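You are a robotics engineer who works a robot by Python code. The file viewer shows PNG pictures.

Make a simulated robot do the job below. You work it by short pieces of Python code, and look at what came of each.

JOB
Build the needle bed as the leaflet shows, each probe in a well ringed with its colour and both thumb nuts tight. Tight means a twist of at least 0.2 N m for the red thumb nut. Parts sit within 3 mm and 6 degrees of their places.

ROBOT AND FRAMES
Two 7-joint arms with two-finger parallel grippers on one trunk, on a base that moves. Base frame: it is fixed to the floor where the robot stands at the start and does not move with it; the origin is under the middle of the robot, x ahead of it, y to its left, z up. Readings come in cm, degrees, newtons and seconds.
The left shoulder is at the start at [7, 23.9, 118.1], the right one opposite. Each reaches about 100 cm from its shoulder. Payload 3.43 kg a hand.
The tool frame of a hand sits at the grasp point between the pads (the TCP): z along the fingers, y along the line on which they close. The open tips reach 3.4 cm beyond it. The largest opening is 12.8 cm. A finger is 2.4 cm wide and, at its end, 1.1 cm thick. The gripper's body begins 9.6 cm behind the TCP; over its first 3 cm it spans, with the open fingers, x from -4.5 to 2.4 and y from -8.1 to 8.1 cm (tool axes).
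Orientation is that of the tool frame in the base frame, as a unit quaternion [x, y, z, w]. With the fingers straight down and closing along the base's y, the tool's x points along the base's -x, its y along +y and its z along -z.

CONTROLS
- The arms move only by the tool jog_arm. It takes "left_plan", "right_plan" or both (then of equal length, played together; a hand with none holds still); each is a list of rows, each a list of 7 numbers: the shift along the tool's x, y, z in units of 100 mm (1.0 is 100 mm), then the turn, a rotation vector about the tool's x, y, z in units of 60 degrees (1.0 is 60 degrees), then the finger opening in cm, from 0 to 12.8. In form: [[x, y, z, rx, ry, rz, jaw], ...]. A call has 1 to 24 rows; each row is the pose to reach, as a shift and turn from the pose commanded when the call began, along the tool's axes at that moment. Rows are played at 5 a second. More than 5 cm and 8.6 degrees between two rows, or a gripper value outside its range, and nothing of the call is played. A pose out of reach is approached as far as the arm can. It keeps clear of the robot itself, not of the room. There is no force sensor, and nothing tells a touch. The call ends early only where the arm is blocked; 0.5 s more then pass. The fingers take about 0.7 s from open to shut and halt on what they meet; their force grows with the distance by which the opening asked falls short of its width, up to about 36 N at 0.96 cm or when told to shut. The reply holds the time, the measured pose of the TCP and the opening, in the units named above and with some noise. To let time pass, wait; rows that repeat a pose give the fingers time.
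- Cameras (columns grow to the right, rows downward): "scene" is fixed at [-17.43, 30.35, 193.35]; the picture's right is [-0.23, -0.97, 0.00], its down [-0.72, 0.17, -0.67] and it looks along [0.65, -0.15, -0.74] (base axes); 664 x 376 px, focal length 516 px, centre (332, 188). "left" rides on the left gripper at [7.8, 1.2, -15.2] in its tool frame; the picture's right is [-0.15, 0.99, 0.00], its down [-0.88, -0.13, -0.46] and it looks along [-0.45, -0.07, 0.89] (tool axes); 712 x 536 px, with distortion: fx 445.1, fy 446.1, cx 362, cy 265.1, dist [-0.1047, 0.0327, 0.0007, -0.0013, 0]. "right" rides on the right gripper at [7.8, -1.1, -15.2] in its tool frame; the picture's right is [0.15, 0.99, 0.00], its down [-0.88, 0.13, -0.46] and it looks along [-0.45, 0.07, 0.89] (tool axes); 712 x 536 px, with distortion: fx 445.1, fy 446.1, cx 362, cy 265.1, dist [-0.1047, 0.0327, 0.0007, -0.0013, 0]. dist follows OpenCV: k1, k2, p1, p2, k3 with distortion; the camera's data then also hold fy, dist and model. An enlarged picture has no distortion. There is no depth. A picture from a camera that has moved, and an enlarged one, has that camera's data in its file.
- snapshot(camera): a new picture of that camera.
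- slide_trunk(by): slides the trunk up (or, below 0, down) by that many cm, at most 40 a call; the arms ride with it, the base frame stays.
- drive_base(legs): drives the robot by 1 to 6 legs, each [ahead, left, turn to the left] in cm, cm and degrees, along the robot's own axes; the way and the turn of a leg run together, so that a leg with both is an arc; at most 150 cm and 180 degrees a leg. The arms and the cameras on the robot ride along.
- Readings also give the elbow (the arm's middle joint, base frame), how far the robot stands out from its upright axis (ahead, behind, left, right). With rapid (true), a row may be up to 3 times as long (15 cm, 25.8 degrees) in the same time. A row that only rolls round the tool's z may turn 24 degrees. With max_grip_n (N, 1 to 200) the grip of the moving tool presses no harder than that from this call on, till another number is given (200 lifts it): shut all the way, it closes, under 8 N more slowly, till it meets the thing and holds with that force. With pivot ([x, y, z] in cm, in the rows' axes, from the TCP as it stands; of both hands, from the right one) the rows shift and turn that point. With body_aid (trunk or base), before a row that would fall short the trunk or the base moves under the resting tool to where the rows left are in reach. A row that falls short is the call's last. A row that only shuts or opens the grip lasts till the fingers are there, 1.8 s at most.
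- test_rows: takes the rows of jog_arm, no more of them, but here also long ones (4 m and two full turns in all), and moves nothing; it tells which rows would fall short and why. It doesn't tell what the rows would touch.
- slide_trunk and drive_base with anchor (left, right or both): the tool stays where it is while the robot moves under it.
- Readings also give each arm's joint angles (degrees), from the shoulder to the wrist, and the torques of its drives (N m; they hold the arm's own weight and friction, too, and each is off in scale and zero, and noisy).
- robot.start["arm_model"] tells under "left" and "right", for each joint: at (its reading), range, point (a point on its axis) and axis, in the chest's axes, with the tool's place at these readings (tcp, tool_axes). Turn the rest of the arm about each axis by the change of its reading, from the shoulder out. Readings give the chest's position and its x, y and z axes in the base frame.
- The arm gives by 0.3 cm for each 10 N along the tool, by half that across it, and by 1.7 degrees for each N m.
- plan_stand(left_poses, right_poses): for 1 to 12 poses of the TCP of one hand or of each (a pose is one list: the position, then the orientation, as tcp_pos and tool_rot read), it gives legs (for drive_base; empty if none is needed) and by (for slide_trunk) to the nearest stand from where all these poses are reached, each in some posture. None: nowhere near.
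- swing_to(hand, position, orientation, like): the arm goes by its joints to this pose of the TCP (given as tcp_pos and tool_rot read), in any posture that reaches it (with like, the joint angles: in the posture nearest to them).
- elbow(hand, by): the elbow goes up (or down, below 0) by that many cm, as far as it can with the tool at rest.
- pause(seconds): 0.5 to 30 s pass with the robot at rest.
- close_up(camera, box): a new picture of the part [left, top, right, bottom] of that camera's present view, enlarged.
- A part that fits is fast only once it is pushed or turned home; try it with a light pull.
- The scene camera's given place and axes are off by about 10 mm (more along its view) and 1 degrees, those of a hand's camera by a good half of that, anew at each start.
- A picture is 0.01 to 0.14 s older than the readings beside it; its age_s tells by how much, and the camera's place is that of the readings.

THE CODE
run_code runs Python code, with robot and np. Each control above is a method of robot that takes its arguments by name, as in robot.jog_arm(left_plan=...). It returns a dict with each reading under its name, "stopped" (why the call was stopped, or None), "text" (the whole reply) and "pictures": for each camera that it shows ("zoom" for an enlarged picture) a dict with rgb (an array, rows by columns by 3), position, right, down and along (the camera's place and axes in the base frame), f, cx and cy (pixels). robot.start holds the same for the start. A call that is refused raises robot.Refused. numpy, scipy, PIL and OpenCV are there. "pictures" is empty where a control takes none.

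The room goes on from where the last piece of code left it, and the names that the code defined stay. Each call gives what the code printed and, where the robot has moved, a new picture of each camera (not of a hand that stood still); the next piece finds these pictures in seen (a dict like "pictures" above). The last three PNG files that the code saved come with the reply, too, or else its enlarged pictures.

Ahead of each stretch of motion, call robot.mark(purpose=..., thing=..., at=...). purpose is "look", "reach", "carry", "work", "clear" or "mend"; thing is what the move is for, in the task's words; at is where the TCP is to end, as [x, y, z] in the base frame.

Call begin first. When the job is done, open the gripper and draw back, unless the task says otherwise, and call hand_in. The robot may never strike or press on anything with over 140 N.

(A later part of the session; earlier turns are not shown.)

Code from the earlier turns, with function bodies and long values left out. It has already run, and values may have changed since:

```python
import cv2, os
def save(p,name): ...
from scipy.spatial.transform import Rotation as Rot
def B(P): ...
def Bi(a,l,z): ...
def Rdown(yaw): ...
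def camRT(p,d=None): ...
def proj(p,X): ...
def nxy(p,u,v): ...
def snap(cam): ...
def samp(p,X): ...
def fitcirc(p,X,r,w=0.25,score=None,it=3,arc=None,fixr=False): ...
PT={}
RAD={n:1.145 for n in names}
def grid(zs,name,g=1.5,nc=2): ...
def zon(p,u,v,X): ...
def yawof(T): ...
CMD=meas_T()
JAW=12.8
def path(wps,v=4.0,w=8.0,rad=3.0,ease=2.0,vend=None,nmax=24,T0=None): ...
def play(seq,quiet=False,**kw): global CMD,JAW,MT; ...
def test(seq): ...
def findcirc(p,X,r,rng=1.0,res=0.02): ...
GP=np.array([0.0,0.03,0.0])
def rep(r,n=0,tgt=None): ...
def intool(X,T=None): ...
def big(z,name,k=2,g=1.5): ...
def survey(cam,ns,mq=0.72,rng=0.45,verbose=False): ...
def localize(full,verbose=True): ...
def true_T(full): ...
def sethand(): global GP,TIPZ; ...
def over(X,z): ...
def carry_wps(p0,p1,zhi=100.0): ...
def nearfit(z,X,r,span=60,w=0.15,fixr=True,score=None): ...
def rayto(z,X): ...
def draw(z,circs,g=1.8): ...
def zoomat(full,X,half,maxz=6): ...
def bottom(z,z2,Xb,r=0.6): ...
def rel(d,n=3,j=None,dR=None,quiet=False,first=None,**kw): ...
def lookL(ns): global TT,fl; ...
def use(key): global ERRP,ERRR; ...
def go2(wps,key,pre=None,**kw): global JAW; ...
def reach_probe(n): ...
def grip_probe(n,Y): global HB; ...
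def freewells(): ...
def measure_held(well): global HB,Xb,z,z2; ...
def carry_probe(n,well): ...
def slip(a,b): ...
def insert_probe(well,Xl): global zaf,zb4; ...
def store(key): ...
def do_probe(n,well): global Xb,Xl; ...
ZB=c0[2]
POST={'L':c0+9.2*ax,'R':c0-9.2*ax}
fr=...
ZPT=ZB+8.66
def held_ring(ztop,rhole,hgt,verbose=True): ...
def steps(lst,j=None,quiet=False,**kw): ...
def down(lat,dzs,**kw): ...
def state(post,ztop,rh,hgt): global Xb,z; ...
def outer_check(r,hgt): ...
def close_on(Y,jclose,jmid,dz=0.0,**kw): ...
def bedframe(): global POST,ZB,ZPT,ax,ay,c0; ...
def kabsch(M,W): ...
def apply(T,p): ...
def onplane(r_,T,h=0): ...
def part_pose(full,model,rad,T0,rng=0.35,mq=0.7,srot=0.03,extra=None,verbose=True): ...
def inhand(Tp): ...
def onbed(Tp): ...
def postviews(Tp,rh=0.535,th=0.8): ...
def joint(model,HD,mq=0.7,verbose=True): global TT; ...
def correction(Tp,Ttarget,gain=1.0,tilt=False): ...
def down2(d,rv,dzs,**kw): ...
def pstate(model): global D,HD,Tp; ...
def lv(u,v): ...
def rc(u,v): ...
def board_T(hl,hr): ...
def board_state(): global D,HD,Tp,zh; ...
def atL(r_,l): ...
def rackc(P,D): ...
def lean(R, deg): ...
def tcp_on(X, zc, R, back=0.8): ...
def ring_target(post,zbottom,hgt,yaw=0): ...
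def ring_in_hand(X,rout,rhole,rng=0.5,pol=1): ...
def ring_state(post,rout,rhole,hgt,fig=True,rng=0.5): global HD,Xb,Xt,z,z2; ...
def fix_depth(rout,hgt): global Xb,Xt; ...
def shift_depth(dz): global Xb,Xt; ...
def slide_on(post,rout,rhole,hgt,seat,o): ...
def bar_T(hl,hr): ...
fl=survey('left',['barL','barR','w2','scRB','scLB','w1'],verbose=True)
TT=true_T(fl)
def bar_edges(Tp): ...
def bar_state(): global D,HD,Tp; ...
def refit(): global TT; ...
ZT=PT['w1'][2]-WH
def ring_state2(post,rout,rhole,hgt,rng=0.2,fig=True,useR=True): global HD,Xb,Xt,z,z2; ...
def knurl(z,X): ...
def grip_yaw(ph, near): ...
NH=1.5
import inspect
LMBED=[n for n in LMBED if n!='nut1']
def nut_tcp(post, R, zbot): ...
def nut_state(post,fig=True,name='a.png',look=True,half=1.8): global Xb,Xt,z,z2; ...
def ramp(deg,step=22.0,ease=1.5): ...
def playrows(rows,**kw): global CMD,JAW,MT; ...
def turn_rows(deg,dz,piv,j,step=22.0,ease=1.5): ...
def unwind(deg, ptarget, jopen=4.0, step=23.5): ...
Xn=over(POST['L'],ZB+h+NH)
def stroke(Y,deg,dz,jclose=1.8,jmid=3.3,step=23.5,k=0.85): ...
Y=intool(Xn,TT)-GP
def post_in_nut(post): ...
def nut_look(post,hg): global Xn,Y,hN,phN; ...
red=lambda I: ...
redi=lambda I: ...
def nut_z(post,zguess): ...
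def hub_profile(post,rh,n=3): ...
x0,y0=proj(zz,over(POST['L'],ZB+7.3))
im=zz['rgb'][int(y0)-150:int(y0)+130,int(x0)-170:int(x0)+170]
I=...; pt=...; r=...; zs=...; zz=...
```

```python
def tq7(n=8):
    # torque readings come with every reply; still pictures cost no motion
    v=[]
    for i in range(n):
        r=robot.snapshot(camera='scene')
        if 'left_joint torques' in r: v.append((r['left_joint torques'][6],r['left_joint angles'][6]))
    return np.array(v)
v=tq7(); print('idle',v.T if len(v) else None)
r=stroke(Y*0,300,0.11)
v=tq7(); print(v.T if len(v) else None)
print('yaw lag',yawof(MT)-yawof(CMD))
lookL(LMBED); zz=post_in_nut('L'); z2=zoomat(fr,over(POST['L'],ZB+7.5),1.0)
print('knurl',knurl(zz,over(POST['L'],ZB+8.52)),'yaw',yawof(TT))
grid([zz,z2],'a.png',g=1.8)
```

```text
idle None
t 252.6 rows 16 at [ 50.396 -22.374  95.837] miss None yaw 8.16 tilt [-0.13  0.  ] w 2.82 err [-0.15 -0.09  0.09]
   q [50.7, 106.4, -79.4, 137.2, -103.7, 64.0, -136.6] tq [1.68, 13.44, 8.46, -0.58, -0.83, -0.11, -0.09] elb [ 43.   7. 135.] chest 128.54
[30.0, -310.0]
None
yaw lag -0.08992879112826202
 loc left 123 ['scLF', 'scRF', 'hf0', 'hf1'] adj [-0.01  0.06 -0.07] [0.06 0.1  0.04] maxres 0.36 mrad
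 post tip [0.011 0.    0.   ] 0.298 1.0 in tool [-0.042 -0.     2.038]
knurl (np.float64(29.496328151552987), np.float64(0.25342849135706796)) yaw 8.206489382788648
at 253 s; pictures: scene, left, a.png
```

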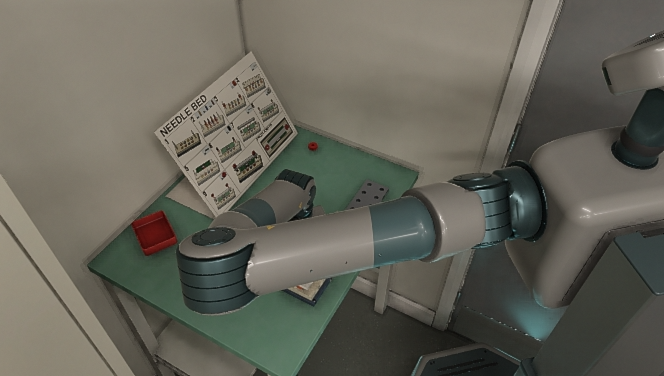

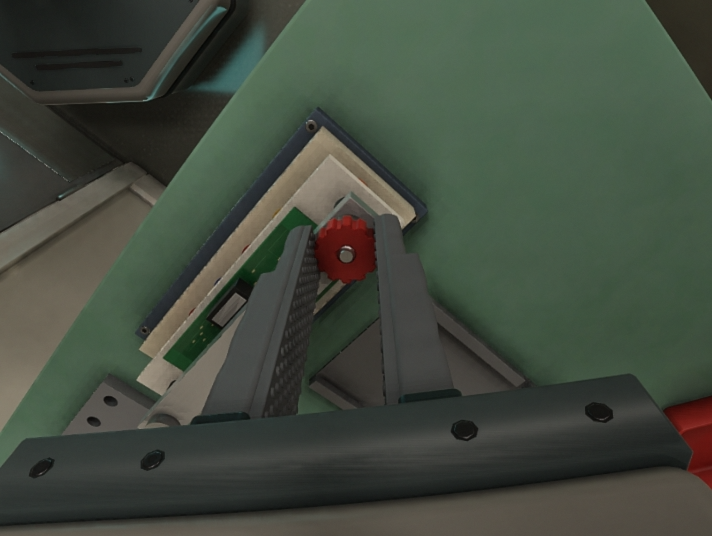

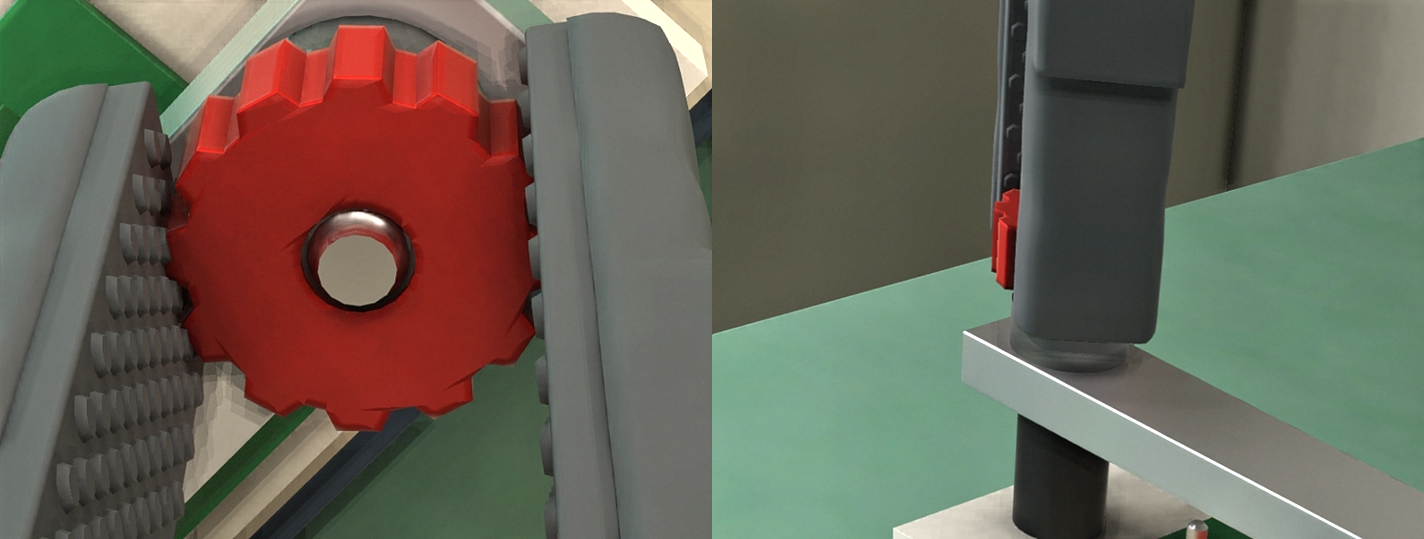

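```python
print(robot.snapshot(camera='scene').keys())
print(robot.test_rows(left_plan=[[0,0,0,0,0,0.5,1.8]]))
rows=turn_rows(30,0.0,(0,0),JAW,step=20,ease=0)
r=playrows(rows); rep(r,len(rows)); print('yaw lag',yawof(MT)-yawof(CMD))
lookL(LMBED); zz=post_in_nut('L'); z2=zoomat(fr,over(POST['L'],ZB+7.5),1.0)
print('knurl',knurl(zz,over(POST['L'],ZB+8.52)),'yaw',yawof(TT))
grid([zz,z2],'a.png',g=1.8)
```

```text
dict_keys(['stopped', 'text', 'taken', 'pictures'])
{'stopped': None, 'text': 'every row is in reach', 'every row is in reach': '', 'pictures': {}}
t 253.7 rows 2 at [ 50.441 -22.267  95.858] miss None yaw -21.89 tilt [-0.22  0.04] w 2.82 err [-0.11  0.01  0.11]
   q [47.8, 106.7, -77.2, 137.2, -103.6, 62.8, -166.5] tq [2.06, 14.55, 9.06, -0.48, -1.04, -0.2, 0.02] elb [ 43.   7. 135.] chest 128.54
yaw lag -0.14257237687392177
 loc left 124 ['scLF', 'scLB'] adj [-0.01 -0.01 -0.12] [ 0.    0.04 -0.05] maxres 0.2 mrad
 post tip [ 0.016 -0.005  0.   ] 0.298 0.99 in tool [-0.033 -0.002  2.011]
knurl (np.float64(0.31157485855630285), np.float64(0.2544781463831378)) yaw -21.9428081961655
at 254 s; pictures: scene, left, a.png
```

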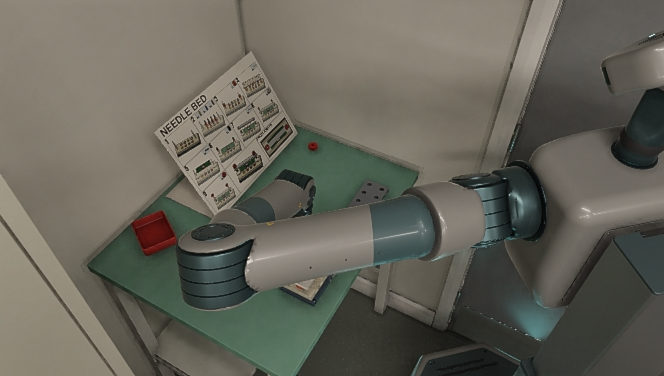

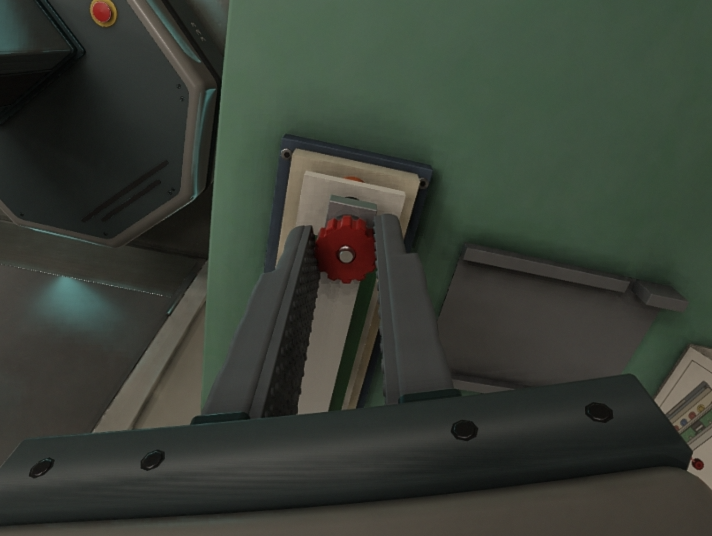

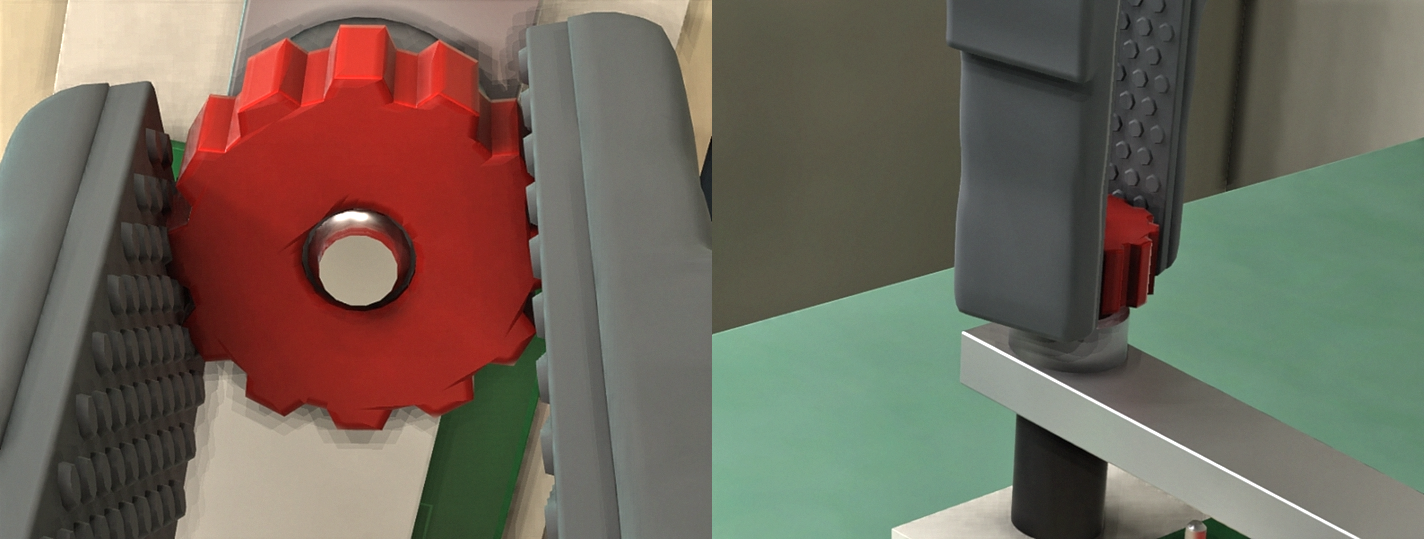

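```python
print(B(CMD[:3,3]))
pt=Bi(50.52,-22.28,ZB+7.01+NH+2.15+0.02)
r=unwind(240,pt); nut_look('L',7.01)
def hub_edge(post,a0=-10,a1=41):
    R,t=camRT(fr); d=t[:2]-POST[post][:2]; d/=np.linalg.norm(d); zs=np.arange(6.7,7.7,0.005); I=0;n=0
    for i in range(3):
        zz=zoomat(fr,over(POST[post],ZB+7.4),1.0)
        for a in np.radians(np.arange(a0,a1,5)):
            e=np.array([d[0]*np.cos(a)-d[1]*np.sin(a),d[0]*np.sin(a)+d[1]*np.cos(a)])
            I=I+samp(zz,np.c_[np.tile(POST[post][:2]+0.9*e,(len(zs),1)),ZB+zs]);n+=1
    I/=n; print(' '.join(f'{zs[k]:.2f}:{I[k,0]:.0f}/{I[k,1]:.0f}' for k in range(30,130,4)))
    x0,y0=proj(zz,over(POST[post],ZB+7.3)); im=zz['rgb'][max(int(y0)-150,0):int(y0)+130,max(int(x0)-170,0):int(x0)+170]
    save(cv2.resize(np.clip(im*2.2,0,255).astype(np.uint8),None,fx=3,fy=3,interpolation=cv2.INTER_CUBIC),'b.png')
hub_edge('L',-30,11)
```

```text
[ 50.55  -22.28   95.749]
t 257.1 rows 13 at [ 50.506 -22.231  95.764] miss None yaw -141.95 tilt [ 0.28 -0.  ] w 4.01 err [-0.01  0.05  0.03]
   q [62.4, 106.2, -88.3, 137.4, -104.0, 67.8, 72.4] tq [1.36, 9.93, 8.23, 1.17, -0.12, 0.23, 0.1] elb [ 42.   8. 133.] chest 128.65
 loc left 125 ['scLB', 'scRB'] adj [-0.04 -0.01 -0.06] [-0.02  0.06  0.03] maxres 0.05 mrad
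 height 7.015 0.442 0.57
 nut in tool [-0.015  0.061  2.136]
 knurl 28.7 yaw -141.9 grip yaw -136.3
6.85:52/52 6.87:52/52 6.89:51/47 6.91:40/30 6.93:35/20 6.95:36/19 6.97:37/20 6.99:37/20 7.01:36/20 7.03:35/20 7.05:25/12 7.07:16/5 7.09:15/5 7.11:14/5 7.13:13/5 7.15:12/4 7.17:14/5 7.19:21/8 7.21:28/10 7.23:33/10 7.25:41/12 7.27:46/13 7.29:48/12 7.31:51/13 7.33:52/13
at 257 s; pictures: scene, left, a.png, b.png
```

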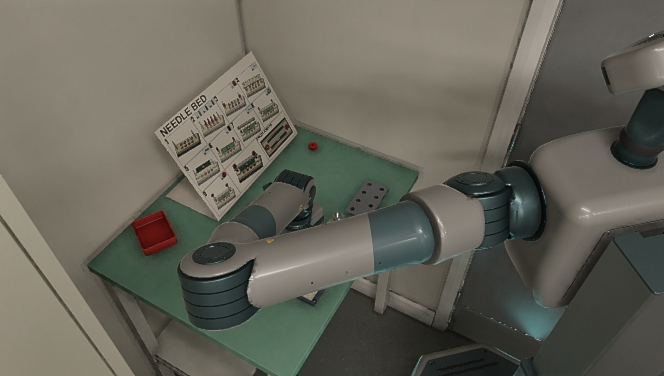

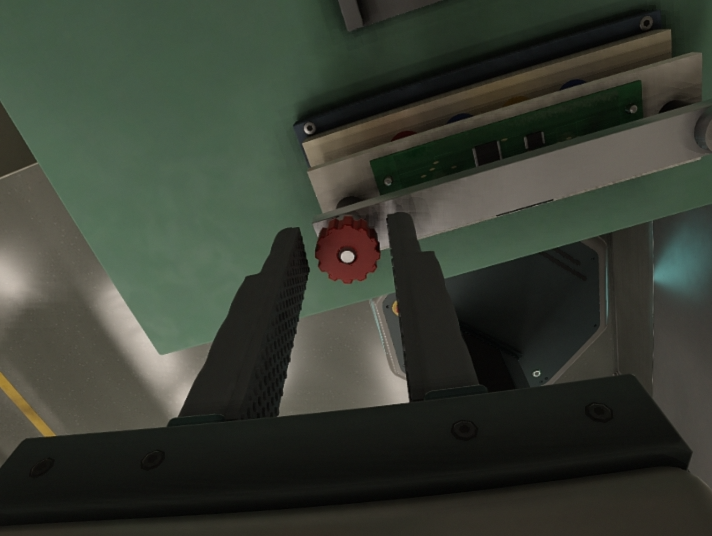

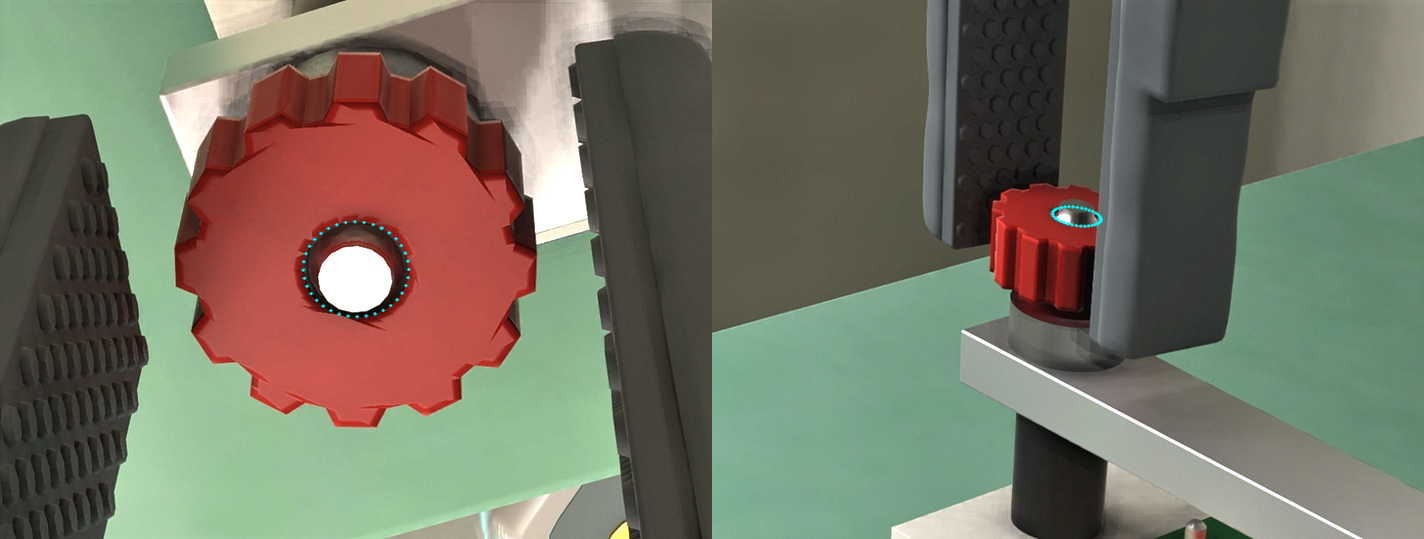

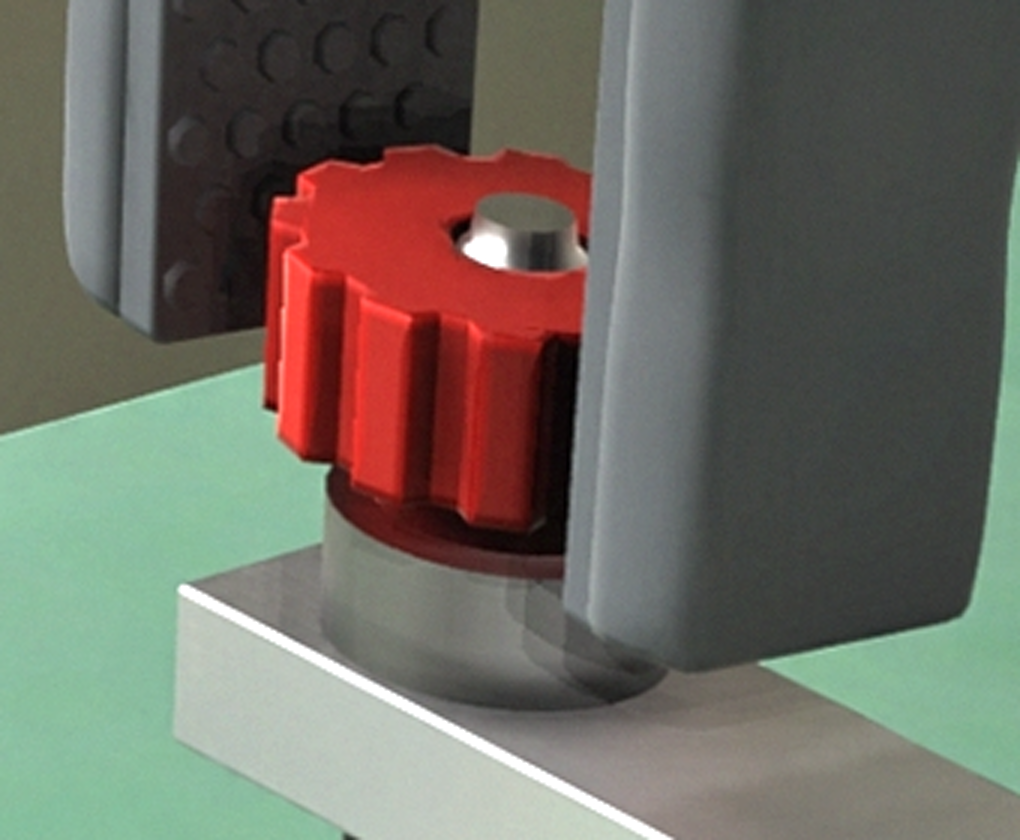

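```python
def twist_state(post,r):
    lookL0(); zz=zoomat(fl,over(POST[post],ZB+8.5),1.8)
    Xc,rc_,qc=fitcirc(zz,over(POST[post],ZPT),0.29,w=0.12)
    ph,c=knurl(zz,over(Xc,ZB+8.5)); rel=(ph-yawof(TT))%30
    print(f" t {r['t']} cmd yaw {yawof(CMD):.1f} lag {(yawof(MT)-yawof(CMD)+180)%360-180:.2f} tq7 {r['left_joint torques'][6]} q7 {r['left_joint angles'][6]} w {r['left_gripper_width']} knurl {ph:.1f} rel {rel:.1f} ({c:.2f})")
    return r['left_joint torques'][6],rel,zz
def lookL0():
    global fl,TT
    fl=survey('left',LMBED); localize(fl,verbose=False); TT=true_T(fl)
rel0=(phN-yawof(TT))%30; print('rel0',rel0)
r=stroke(Y*0,60,0.02,step=20)
tq,rel,zz=twist_state('L',r); tot=60
while tot<210 and tq>-0.17 and abs((rel-rel0+15)%30-15)<3.5:
    r=playrows(turn_rows(24,0.008,(0,0),JAW,step=12,ease=0)); tot+=24
    tq,rel,zz=twist_state('L',r)
print(tot); z2=zoomat(fr,over(POST['L'],ZB+7.5),1.0); grid([zz,z2],'a.png',g=1.8)
```

```text
rel0 20.606790299072316
t 259.2 rows 6 at [ 50.548 -22.313  95.734] miss None yaw 158.4 tilt [ 0.29 -0.28] w 2.81 err [ 0.03 -0.03  0.02]
   q [60.4, 106.0, -87.7, 137.3, -105.0, 66.2, 13.2] tq [0.28, 12.87, 8.72, 0.65, -0.57, 1.18, 0.04] elb [ 43.   8. 134.] chest 129.05
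[180.0, -160.0]
 t 259.2 cmd yaw 158.3 lag 0.15 tq7 0.04 q7 13.2 w 2.81 knurl 29.6 rel 21.1 (0.53)
 t 260.4 cmd yaw 134.3 lag 0.14 tq7 0.06 q7 -10.5 w 2.81 knurl 5.7 rel 21.2 (0.53)
 t 261.4 cmd yaw 110.3 lag 0.17 tq7 0.02 q7 -34.5 w 2.81 knurl 11.6 rel 21.1 (0.44)
 t 262.5 cmd yaw 86.3 lag 0.27 tq7 -0.14 q7 -58.3 w 2.81 knurl 17.2 rel 20.6 (0.37)
 t 263.6 cmd yaw 62.3 lag 0.55 tq7 -0.36 q7 -81.7 w 2.81 knurl 24.5 rel 21.5 (0.29)
156
at 264 s; pictures: scene, left, a.png
```

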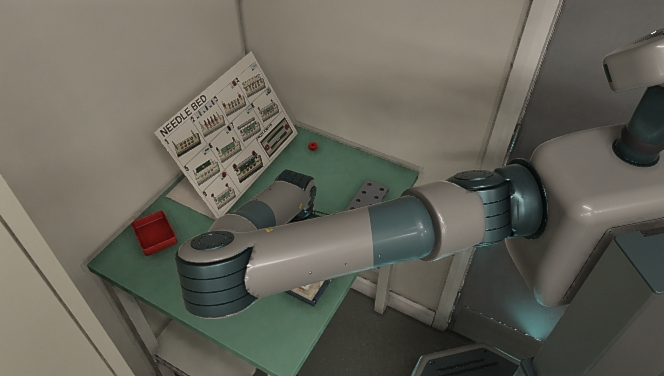

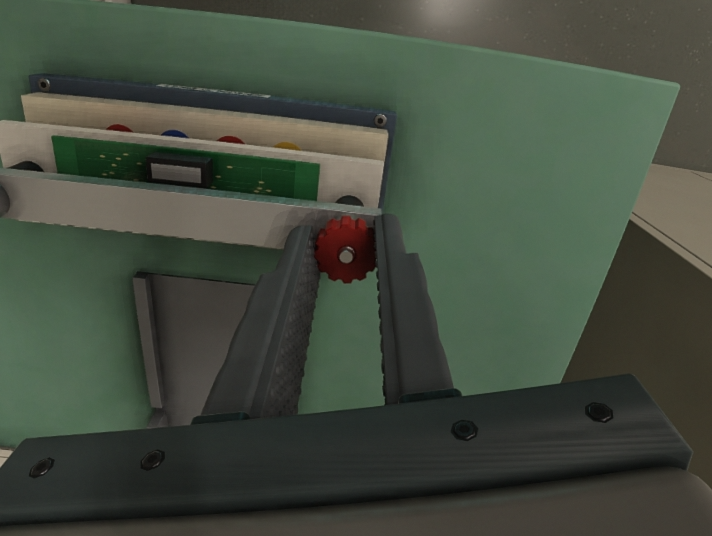

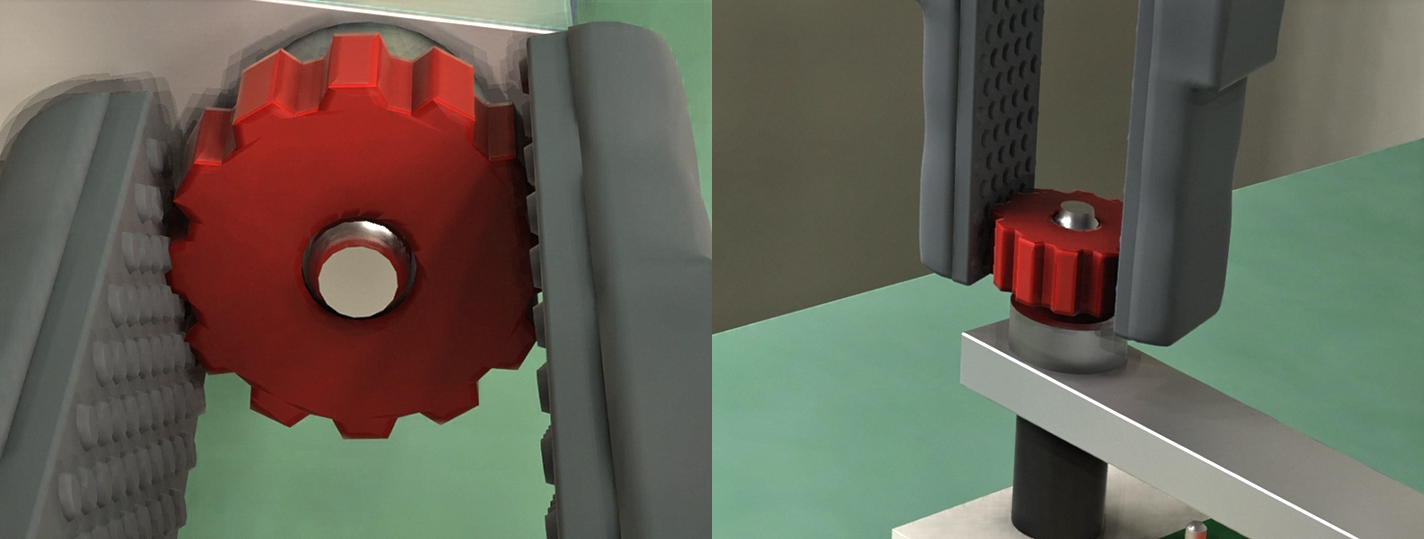

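```python
r=playrows(turn_rows(14,0.0,(0,0),JAW,step=7,ease=0)); tot+=14
tq,rel,zz=twist_state('L',r); print(r['left_joint torques'],r['left_tool_rot'])
z2=zoomat(fr,over(POST['L'],ZB+7.5),1.0); grid([zz,z2],'a.png',g=1.8)
```

```text
t 264.8 cmd yaw 48.3 lag 0.82 tq7 -0.48 q7 -95.4 w 2.83 knurl 14.3 rel 25.2 (0.25)
[1.19, 13.44, 9.47, 1.41, -0.97, 0.86, -0.48] [-0.416, 0.909, 0.001, 0.001]
at 265 s; pictures: scene, left, a.png
```

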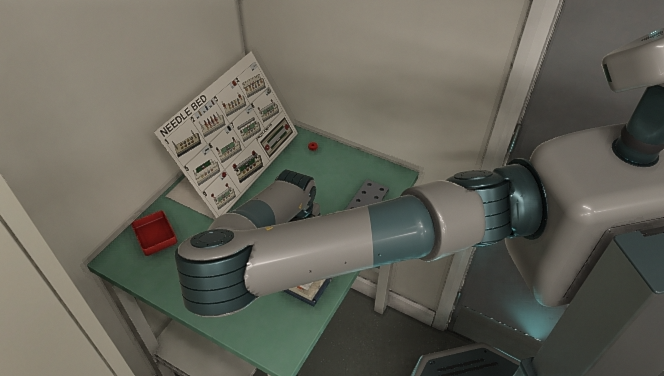

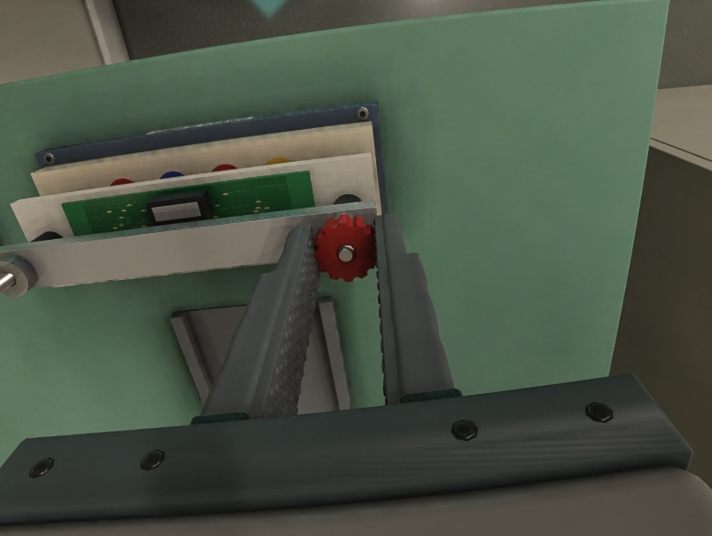

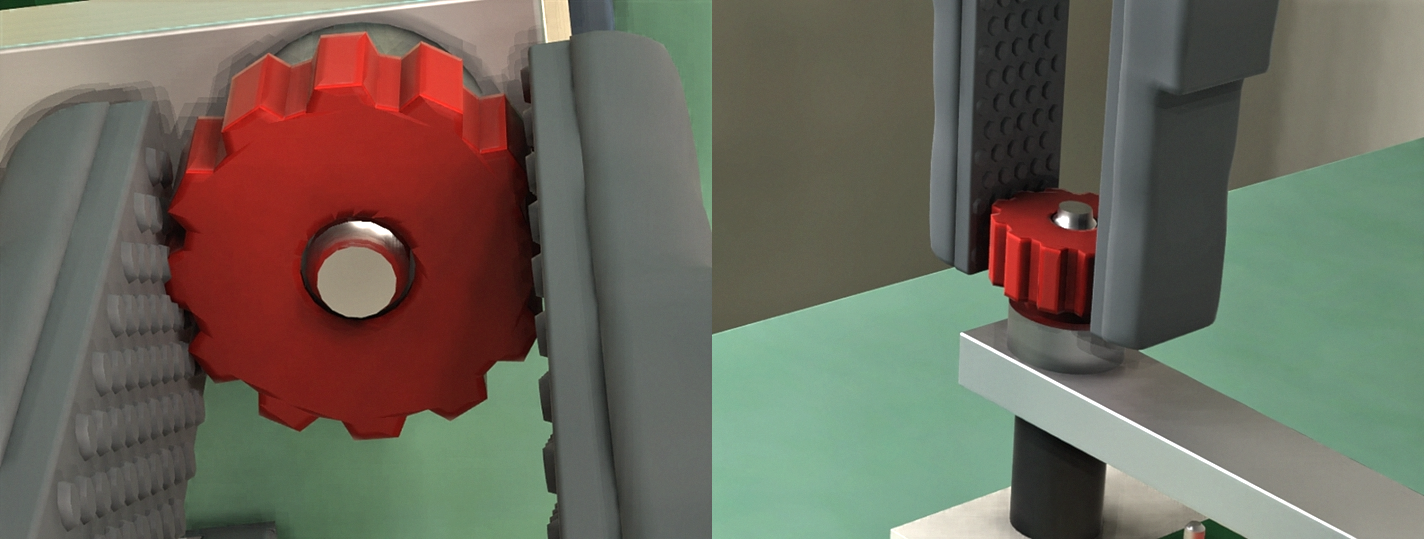

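```python
pr=snap('right')
def chk_r(ns):
    out={}
    for n in ns:
        X=PT[n]; u,v=proj(fr,X)
        if not(14<u<698 and 14<v<522): continue
        zz=zoomat(fr,X,RAD[n]+0.7); X1=findcirc(zz,X,RAD[n],0.4); X2,rr,q=fitcirc(zz,X1,RAD[n],w=0.1)
        print(n,B(X2-X).round(3),round(rr,3),round(RAD[n],3),round(q,2))
chk_r(LMBED)
print([k for k in PT]); print(B(PT['nut2']))
lookL(LMBED)
print(B(TT[:3,3]),yawof(TT))
ps=snap('scene'); zs2=zoomat(ps,PT['nut2'],9); grid([zs2,pr],'a.png',g=1.3)
```

```text
scLF [-0.011 -0.003  0.   ] 0.385 0.38 0.64
scLB [-0.308 -0.28   0.   ] 0.413 0.38 0.59
scRF [-0.007  0.001  0.   ] 0.384 0.38 0.99
scRB [-0.069 -0.028  0.   ] 0.408 0.38 0.5
hb0 [ 0.084 -0.411  0.   ] 0.684 0.66 0.43
hf0 [ 0.41  -0.321  0.   ] 0.657 0.66 0.56
hb1 [ 0.004 -0.001  0.   ] 0.655 0.66 1.0
hf1 [ 0.279 -0.187  0.   ] 0.647 0.66 0.49
hb2 [-0.003 -0.003  0.   ] 0.656 0.66 1.0
hf2 [-0.255  0.325  0.   ] 0.671 0.66 0.53
['B0', 'B1', 'B2', 'B3', 'F0', 'F1', 'F2', 'F3', 'barL', 'barR', 'nut1', 'or1', 'or2', 'pB2', 'pB3', 'pF0', 'pF1', 'pF2', 'pF3', 'plL', 'plR', 'w1', 'w2', 'bk1', 'bk2', 'nut2', 'pcbL', 'pcbR', 'b3', 'b2', 'b1', 'b0', 'f3', 'f2', 'f1', 'f0', 'scLB', 'scLF', 'scRB', 'scRF', 'pB0', 'pB1', 'topL', 'topR', 'hb3', 'hb2', 'hb1', 'hb0', 'hf3', 'hf2', 'hf1', 'hf0', 'w2b']
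[ 74.509 -68.487  83.578]
 loc left 132 ['scLF', 'scRF'] adj [0.   0.02 0.02] [ 0.01 -0.01  0.06] maxres 0.03 mrad
[ 50.483 -22.307  95.672] 49.13200705033639
at 265 s; pictures: a.png
```

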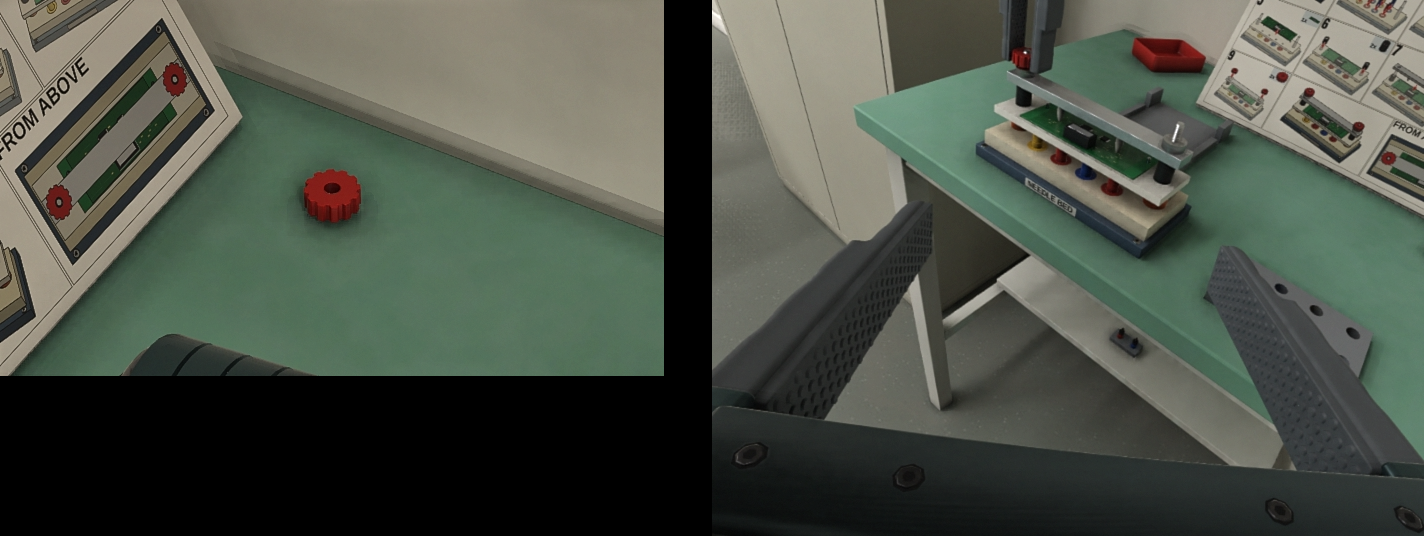

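```python
AMl=robot.start['arm_model']['left']; print(AMl if len(str(AMl))<2500 else str(AMl)[:2500])
print({k:B(PT[k]).round(1) for k in ['bk1','bk2','w1','w2','nut2']})
zw=zoomat(ps,TT[:3,3]+[0,0,25],22); big(zw,'a.png',k=2,g=1.3)
```

```text
{'at': [93.91, 49.24, -51.26, 136.87, -55.53, 114.98, -83.63], 'range': [[-66.0, 170.0], [-23.0, 147.0], [-147.0, 147.0], [2.0, 144.0], [-164.0, 164.0], [-115.0, 115.0], [-172.0, 172.0]], 'point': [[6.55, 16.26, 0.07], [6.55, 23.87, 0.08], [14.92, 33.61, 0.68], [36.23, 54.66, 4.28], [37.86, 45.43, 10.51], [35.5, 24.8, 20.15], [35.54, 24.8, 14.65]], 'axis': [[0.0, -1.0, -0.0006], [-0.0719, -0.0006, 0.9974], [-0.6513, -0.7574, -0.0474], [0.5289, -0.4082, -0.7441], [0.1032, 0.9012, -0.421], [0.9938, -0.1108, 0.0065], [-0.0066, -0.0006, 1.0]], 'slides': [False, False, False, False, False, False, False], 'tcp': [35.66, 24.81, -3.45], 'tool_axes': [[-1.0, -0.0001, -0.0066], [-0.0001, 1.0, 0.0006], [0.0066, 0.0006, -1.0]]}
{'bk1': array([ 44.4, -69.9,  84.5]), 'bk2': array([ 78.3, -62.4,  84.5]), 'w1': array([76. , -9.4, 82.8]), 'w2': array([ 70. , -45.5,  82.9]), 'nut2': array([ 74.5, -68.5,  83.6])}
at 265 s; pictures: a.png
```

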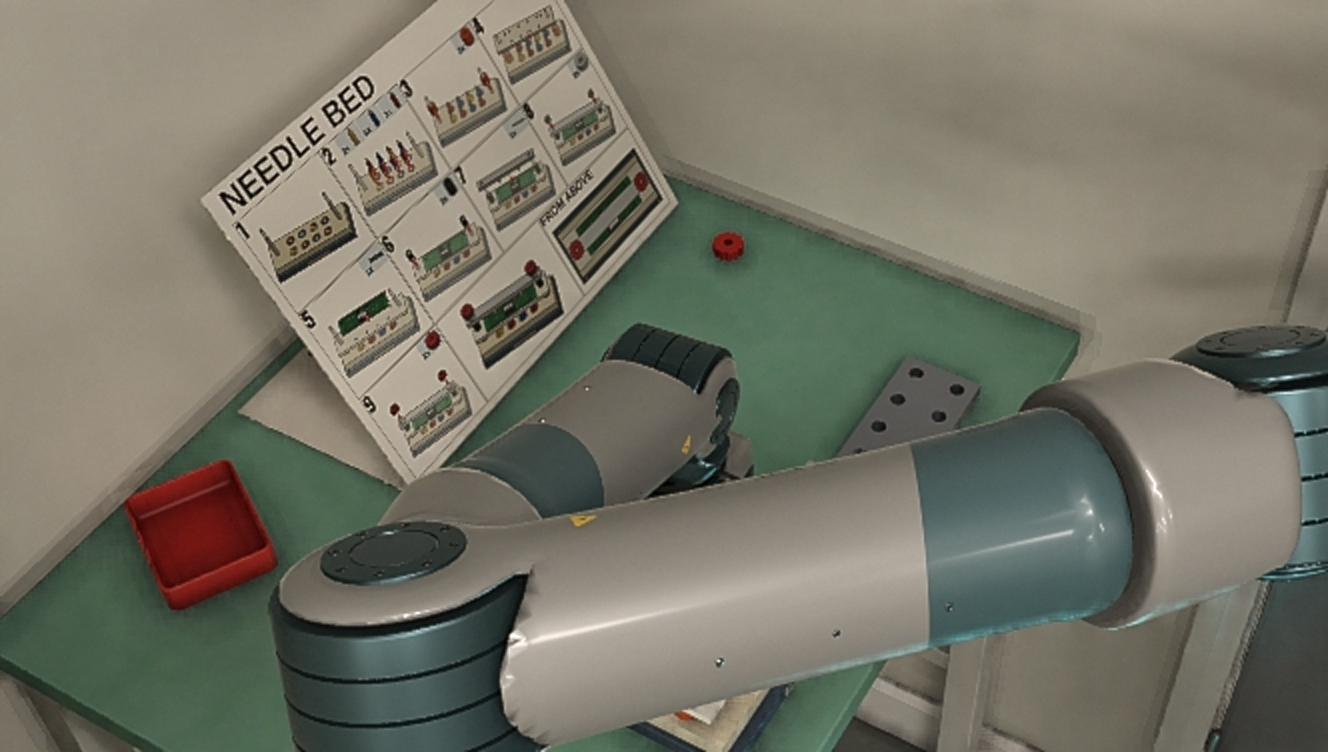

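```python
W6=TT[:3,3]-23.6*TT[:3,2]; R_,t_=camRT(zw); dist=(W6-t_)@R_[:,2]; print('px/cm (2x)',2*zw['f']/dist,proj(zw,W6)*2)
# wall check from the scene picture: foot of the wall strip
P0=TT[:3,3].copy()
# phase 1: up, then across; the roll runs evenly over the whole way
def pathyaw(wps,yaws,v,w=8.4,rad=3.0,ease=2.0):
    return [(p,Rdown(y),j) for (p,j),y in zip(wps,yaws)]
w1=[(over(P0,100.3),Rdown(48.3+35),4.6),(Bi(58,-37,101),Rdown(160),4.6),(Bi(66,-52,100),Rdown(232),4.6)]
w2=[(Bi(72.5,-64,95),Rdown(305),4.6),(Bi(74.5,-68.5,90),Rdown(317),4.6),(Bi(74.5,-68.5,85.7),Rdown(317),4.6)]
J0=JAW; JAW=4.6
s1=path(w1,v=3.0,w=8.45,ease=1.5,rad=3); s2=path(w1+w2,v=4.5,w=17,ease=0,rad=3); JAW=J0
print(len(s1),len(s2)); print(test(s1)); print(test(s2))
```

```text
px/cm (2x) 16.919707780722245 [665.513 392.243]
24 18
left hand would fall short: row 23, 24 (row 23: joint 7 at its end (1 is at the shoulder); short by 0.6 cm and 100.0 degrees; another posture of the arm reaches the last pose; with body_aid the robot looks for a place from which the rows are in reach)
left hand would fall short: row 11, 12, 13, 14, 15, 16, 17, 18 (row 11: joint 7 at its end (1 is at the shoulder); short by 1.2 cm and 99.0 degrees; another posture of the arm reaches the last pose; with body_aid the robot looks for a place from which the rows are in reach)
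at 265 s; pictures: scene
```

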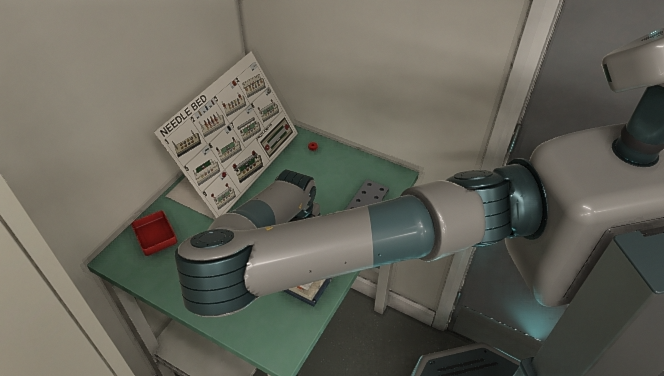

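```python
def rows_of(seq,T0):
    rows=[]; prev=np.zeros(3)
    for T,j in seq:
        D=np.linalg.inv(T0)@T; v=np.degrees(Rot.from_matrix(D[:3,:3]).as_rotvec()); n=np.linalg.norm(v)
        if n>1e-6:
            v2=v-360*v/n
            if np.linalg.norm(v2-prev)<np.linalg.norm(v-prev): v=v2
        prev=v
        rows.append([*(D[:3,3]/10).tolist(),*(v/60).tolist(),float(np.clip(j,0,12.8))])
    return rows
print(test(s1)); print(test(s2)); print(np.round(rows_of(s2,CMD),2))
```

```text
every row is in reach
every row is in reach
[[ 0.   -0.   -0.22  0.    0.   -0.28  4.6 ]
 [-0.02 -0.05 -0.39  0.    0.   -0.55  4.6 ]
 [-0.14 -0.29 -0.47  0.    0.   -0.83  4.6 ]
 [-0.29 -0.61 -0.49 -0.    0.   -1.11  4.6 ]
 [-0.45 -0.93 -0.51 -0.    0.   -1.38  4.6 ]
 [-0.61 -1.25 -0.52 -0.    0.   -1.66  4.6 ]
 [-0.77 -1.57 -0.52 -0.    0.   -1.93  4.6 ]
 [-0.95 -1.92 -0.5  -0.    0.   -2.21  4.6 ]
 [-1.13 -2.27 -0.48 -0.    0.   -2.49  4.6 ]
 [-1.31 -2.62 -0.46 -0.    0.   -2.76  4.6 ]
 [-1.48 -2.96 -0.42 -0.    0.   -3.04  4.6 ]
 [-1.63 -3.25 -0.33 -0.01  0.   -3.32  4.6 ]
 [-1.77 -3.52 -0.21 -0.01  0.   -3.59  4.6 ]
 [-1.92 -3.8  -0.1  -0.01  0.   -3.87  4.6 ]
 [-2.06 -4.07  0.02 -0.01 -0.   -4.14  4.6 ]
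 [-2.19 -4.36  0.23 -0.01 -0.   -4.34  4.6 ]
 [-2.3  -4.61  0.57 -0.01 -0.   -4.48  4.6 ]
 [-2.32 -4.66  1.   -0.01 -0.   -4.48  4.6 ]]
at 265 s; pictures: scene
```

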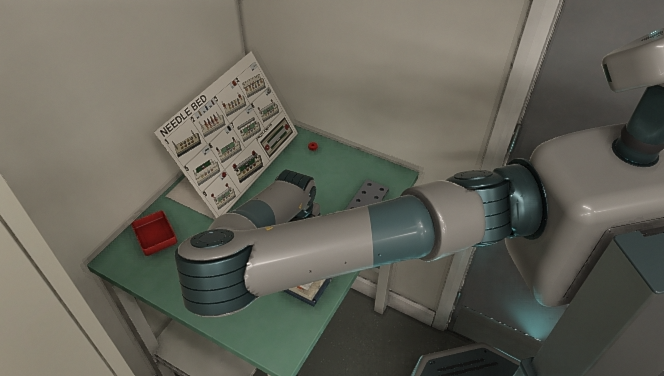

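```python
pc=CMD[:3,3].copy()
robot.mark(purpose='clear',thing='red thumb nut',at=[float(x) for x in over(pc,100.0)])
J0=JAW; JAW=4.6
sA=path([(over(pc,100.0),Rdown(48.3+42),4.6)],v=3.0,w=8.45,ease=1.0); JAW=J0
sA=[(CMD.copy(),4.6)]+sA
r=play(sA,quiet=True); rep(r,len(sA))
lookL0(); hN,r_,q,zz=nut_z('L',ZB+8.48); print('left nut height',round(hN,3),round(r_,3),round(q,2))
zL=zoomat(fl,over(POST['L'],ZB+8.48),2.2); PHL=knurl(zL,over(POST['L'],ZB+8.47)); print('knurl left nut',PHL)
robot.mark(purpose='reach',thing='red thumb nut',at=[float(x) for x in over(PT['nut2'],85.7)])
sB=path([(Bi(58,-37,101),Rdown(175),None),(Bi(67.5,-55,98),Rdown(278),None)],v=3.0,w=8.45,ease=1.5,rad=4)
print(len(sB),test(sB)); assert len(sB)<=24
r=play(sB,quiet=True); rep(r,len(sB)); print(r["left joints allow a turn about the tool's z of"])
lookL(LMBED); z=zoomat(fl,PT['nut2'],3.0)
grid([zL,draw(z,[(PT['nut2'],0.435,(0,255,255))],1.5)],'a.png',g=1.2)
```

```text
t 267.0 rows 7 at [ 50.506 -22.226 100.041] miss None yaw 90.16 tilt [-0.14 -0.17] w 4.63 err [-0.01  0.05  0.04]
   q [57.3, 109.1, -77.1, 139.0, -97.2, 70.2, -57.2] tq [0.92, 10.49, 9.59, 0.17, -0.07, 0.12, 0.1] elb [ 41.   8. 136.] chest 129.01
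left nut height 6.961 0.438 0.79
knurl left nut (np.float64(15.077448813137975), np.float64(0.6267724164388607))
24 every row is in reach
t 272.4 rows 24 at [ 67.542 -55.046  98.223] miss None yaw -81.94 tilt [0.26 0.01] w 4.63 err [ 0.04 -0.05  0.22]
   q [68.0, 55.5, -67.2, 91.8, -102.5, 94.4, 131.4] tq [22.07, 5.4, 11.52, 1.31, 0.0, 0.28, 0.13] elb [ 59. -23. 120.] chest 128.68
[300.0, -40.0]
 loc left 134 ['scRB', 'hb0', 'hf0', 'hf1'] adj [ 0.01 -0.01 -0.08] [ 0.02 -0.09 -0.12] maxres 0.1 mrad
at 272 s; pictures: scene, left, a.png
```

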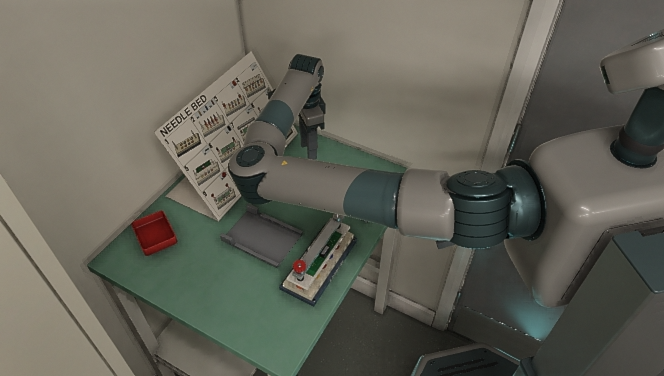

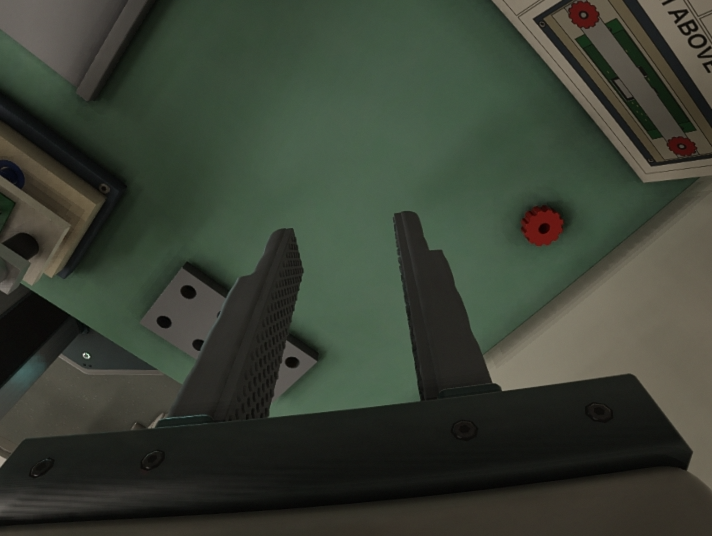

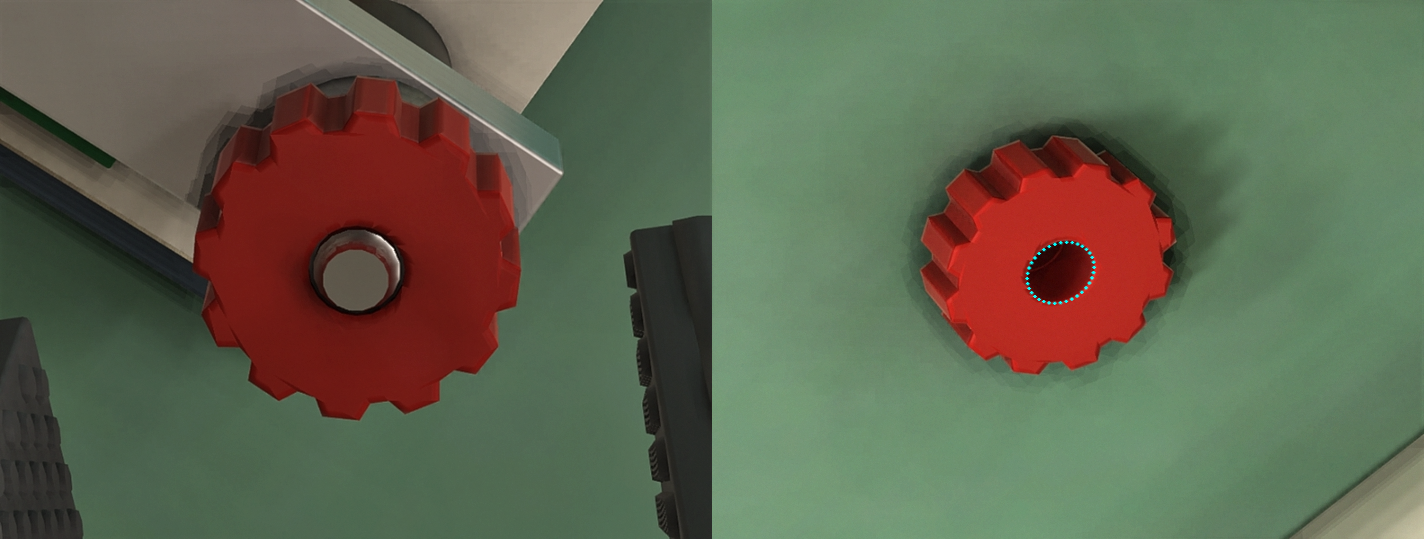

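```python
Xn2=over(PT['nut2'],ZT+NH); Xn2,r_,q=fitcirc(z,Xn2,0.435,w=0.15); print(B(Xn2),r_,q)
ph,c=knurl(z,Xn2); print(ph,c,[grip_yaw(ph,y) for y in (295,310,325)])
for uv in [(500,348),(600,263),(690,186)]:
    R_,t_=camRT(fl); xy=nxy(fl,*uv) if len(inspect.signature(nxy).parameters)==3 else nxy(fl,np.array(uv,float)); d=R_@np.r_[xy,1]; print(B(t_+d*(ZT-t_[2])/d[2]))
store('n2')
for y in (305,312,317,322):
    sq=go2([(Bi(71,-62,95),Rdown(y-3),None),(over(Xn2,91),Rdown(y),None),(over(Xn2,85.7),Rdown(y),None)],'n2',v=3.0,dry=True)
```

```text
[ 74.523 -68.494  83.544] 0.43633750549752165 0.9888888888888889
22.502282658659226 0.6462514886798847 [np.float64(307.5022826586592), np.float64(307.5022826586592), np.float64(337.5022826586592)]
[ 64.518 -75.911  82.044]
[ 75.893 -75.519  82.044]
[ 84.896 -75.342  82.044]
10 rows every row is in reach
11 rows every row is in reach
11 rows every row is in reach
12 rows every row is in reach
at 272 s; pictures: scene
```

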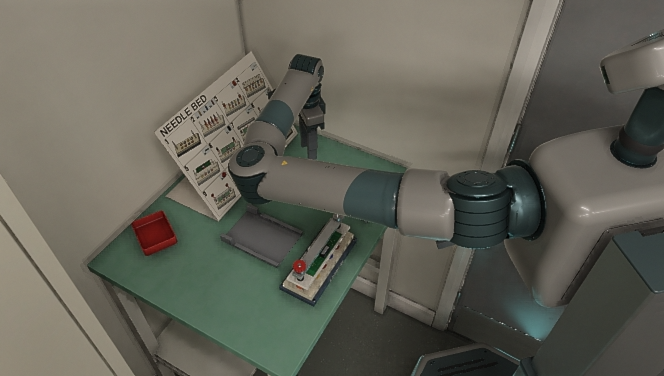

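```python
ps=snap('scene'); zw=zoomat(ps,TT[:3,3]+[0,0,12],19)
im=cv2.resize(np.clip(zw['rgb']*1.7,0,255).astype(np.uint8),None,fx=2.4,fy=2.4,interpolation=cv2.INTER_CUBIC)
def poly(P,col):
    uv=(proj(zw,P)*2.4).astype(np.int32); cv2.polylines(im,[uv],True,col,1,cv2.LINE_AA)
for zt_ in (-9.6,-12.6):
    poly(apply(TT,[[-4.5,-6.5,zt_],[2.4,-6.5,zt_],[2.4,6.5,zt_],[-4.5,6.5,zt_]]),(255,255,0))
an=np.linspace(0,2*np.pi,40)
for zt_,rr in ((-16,4.5),(-23.6,5.5)):
    poly(apply(TT,np.c_[rr*np.cos(an),rr*np.sin(an),zt_+0*an]),(0,255,0))
save(im[:,400:1250],'a.png')
```

```text
at 272 s; pictures: a.png
```

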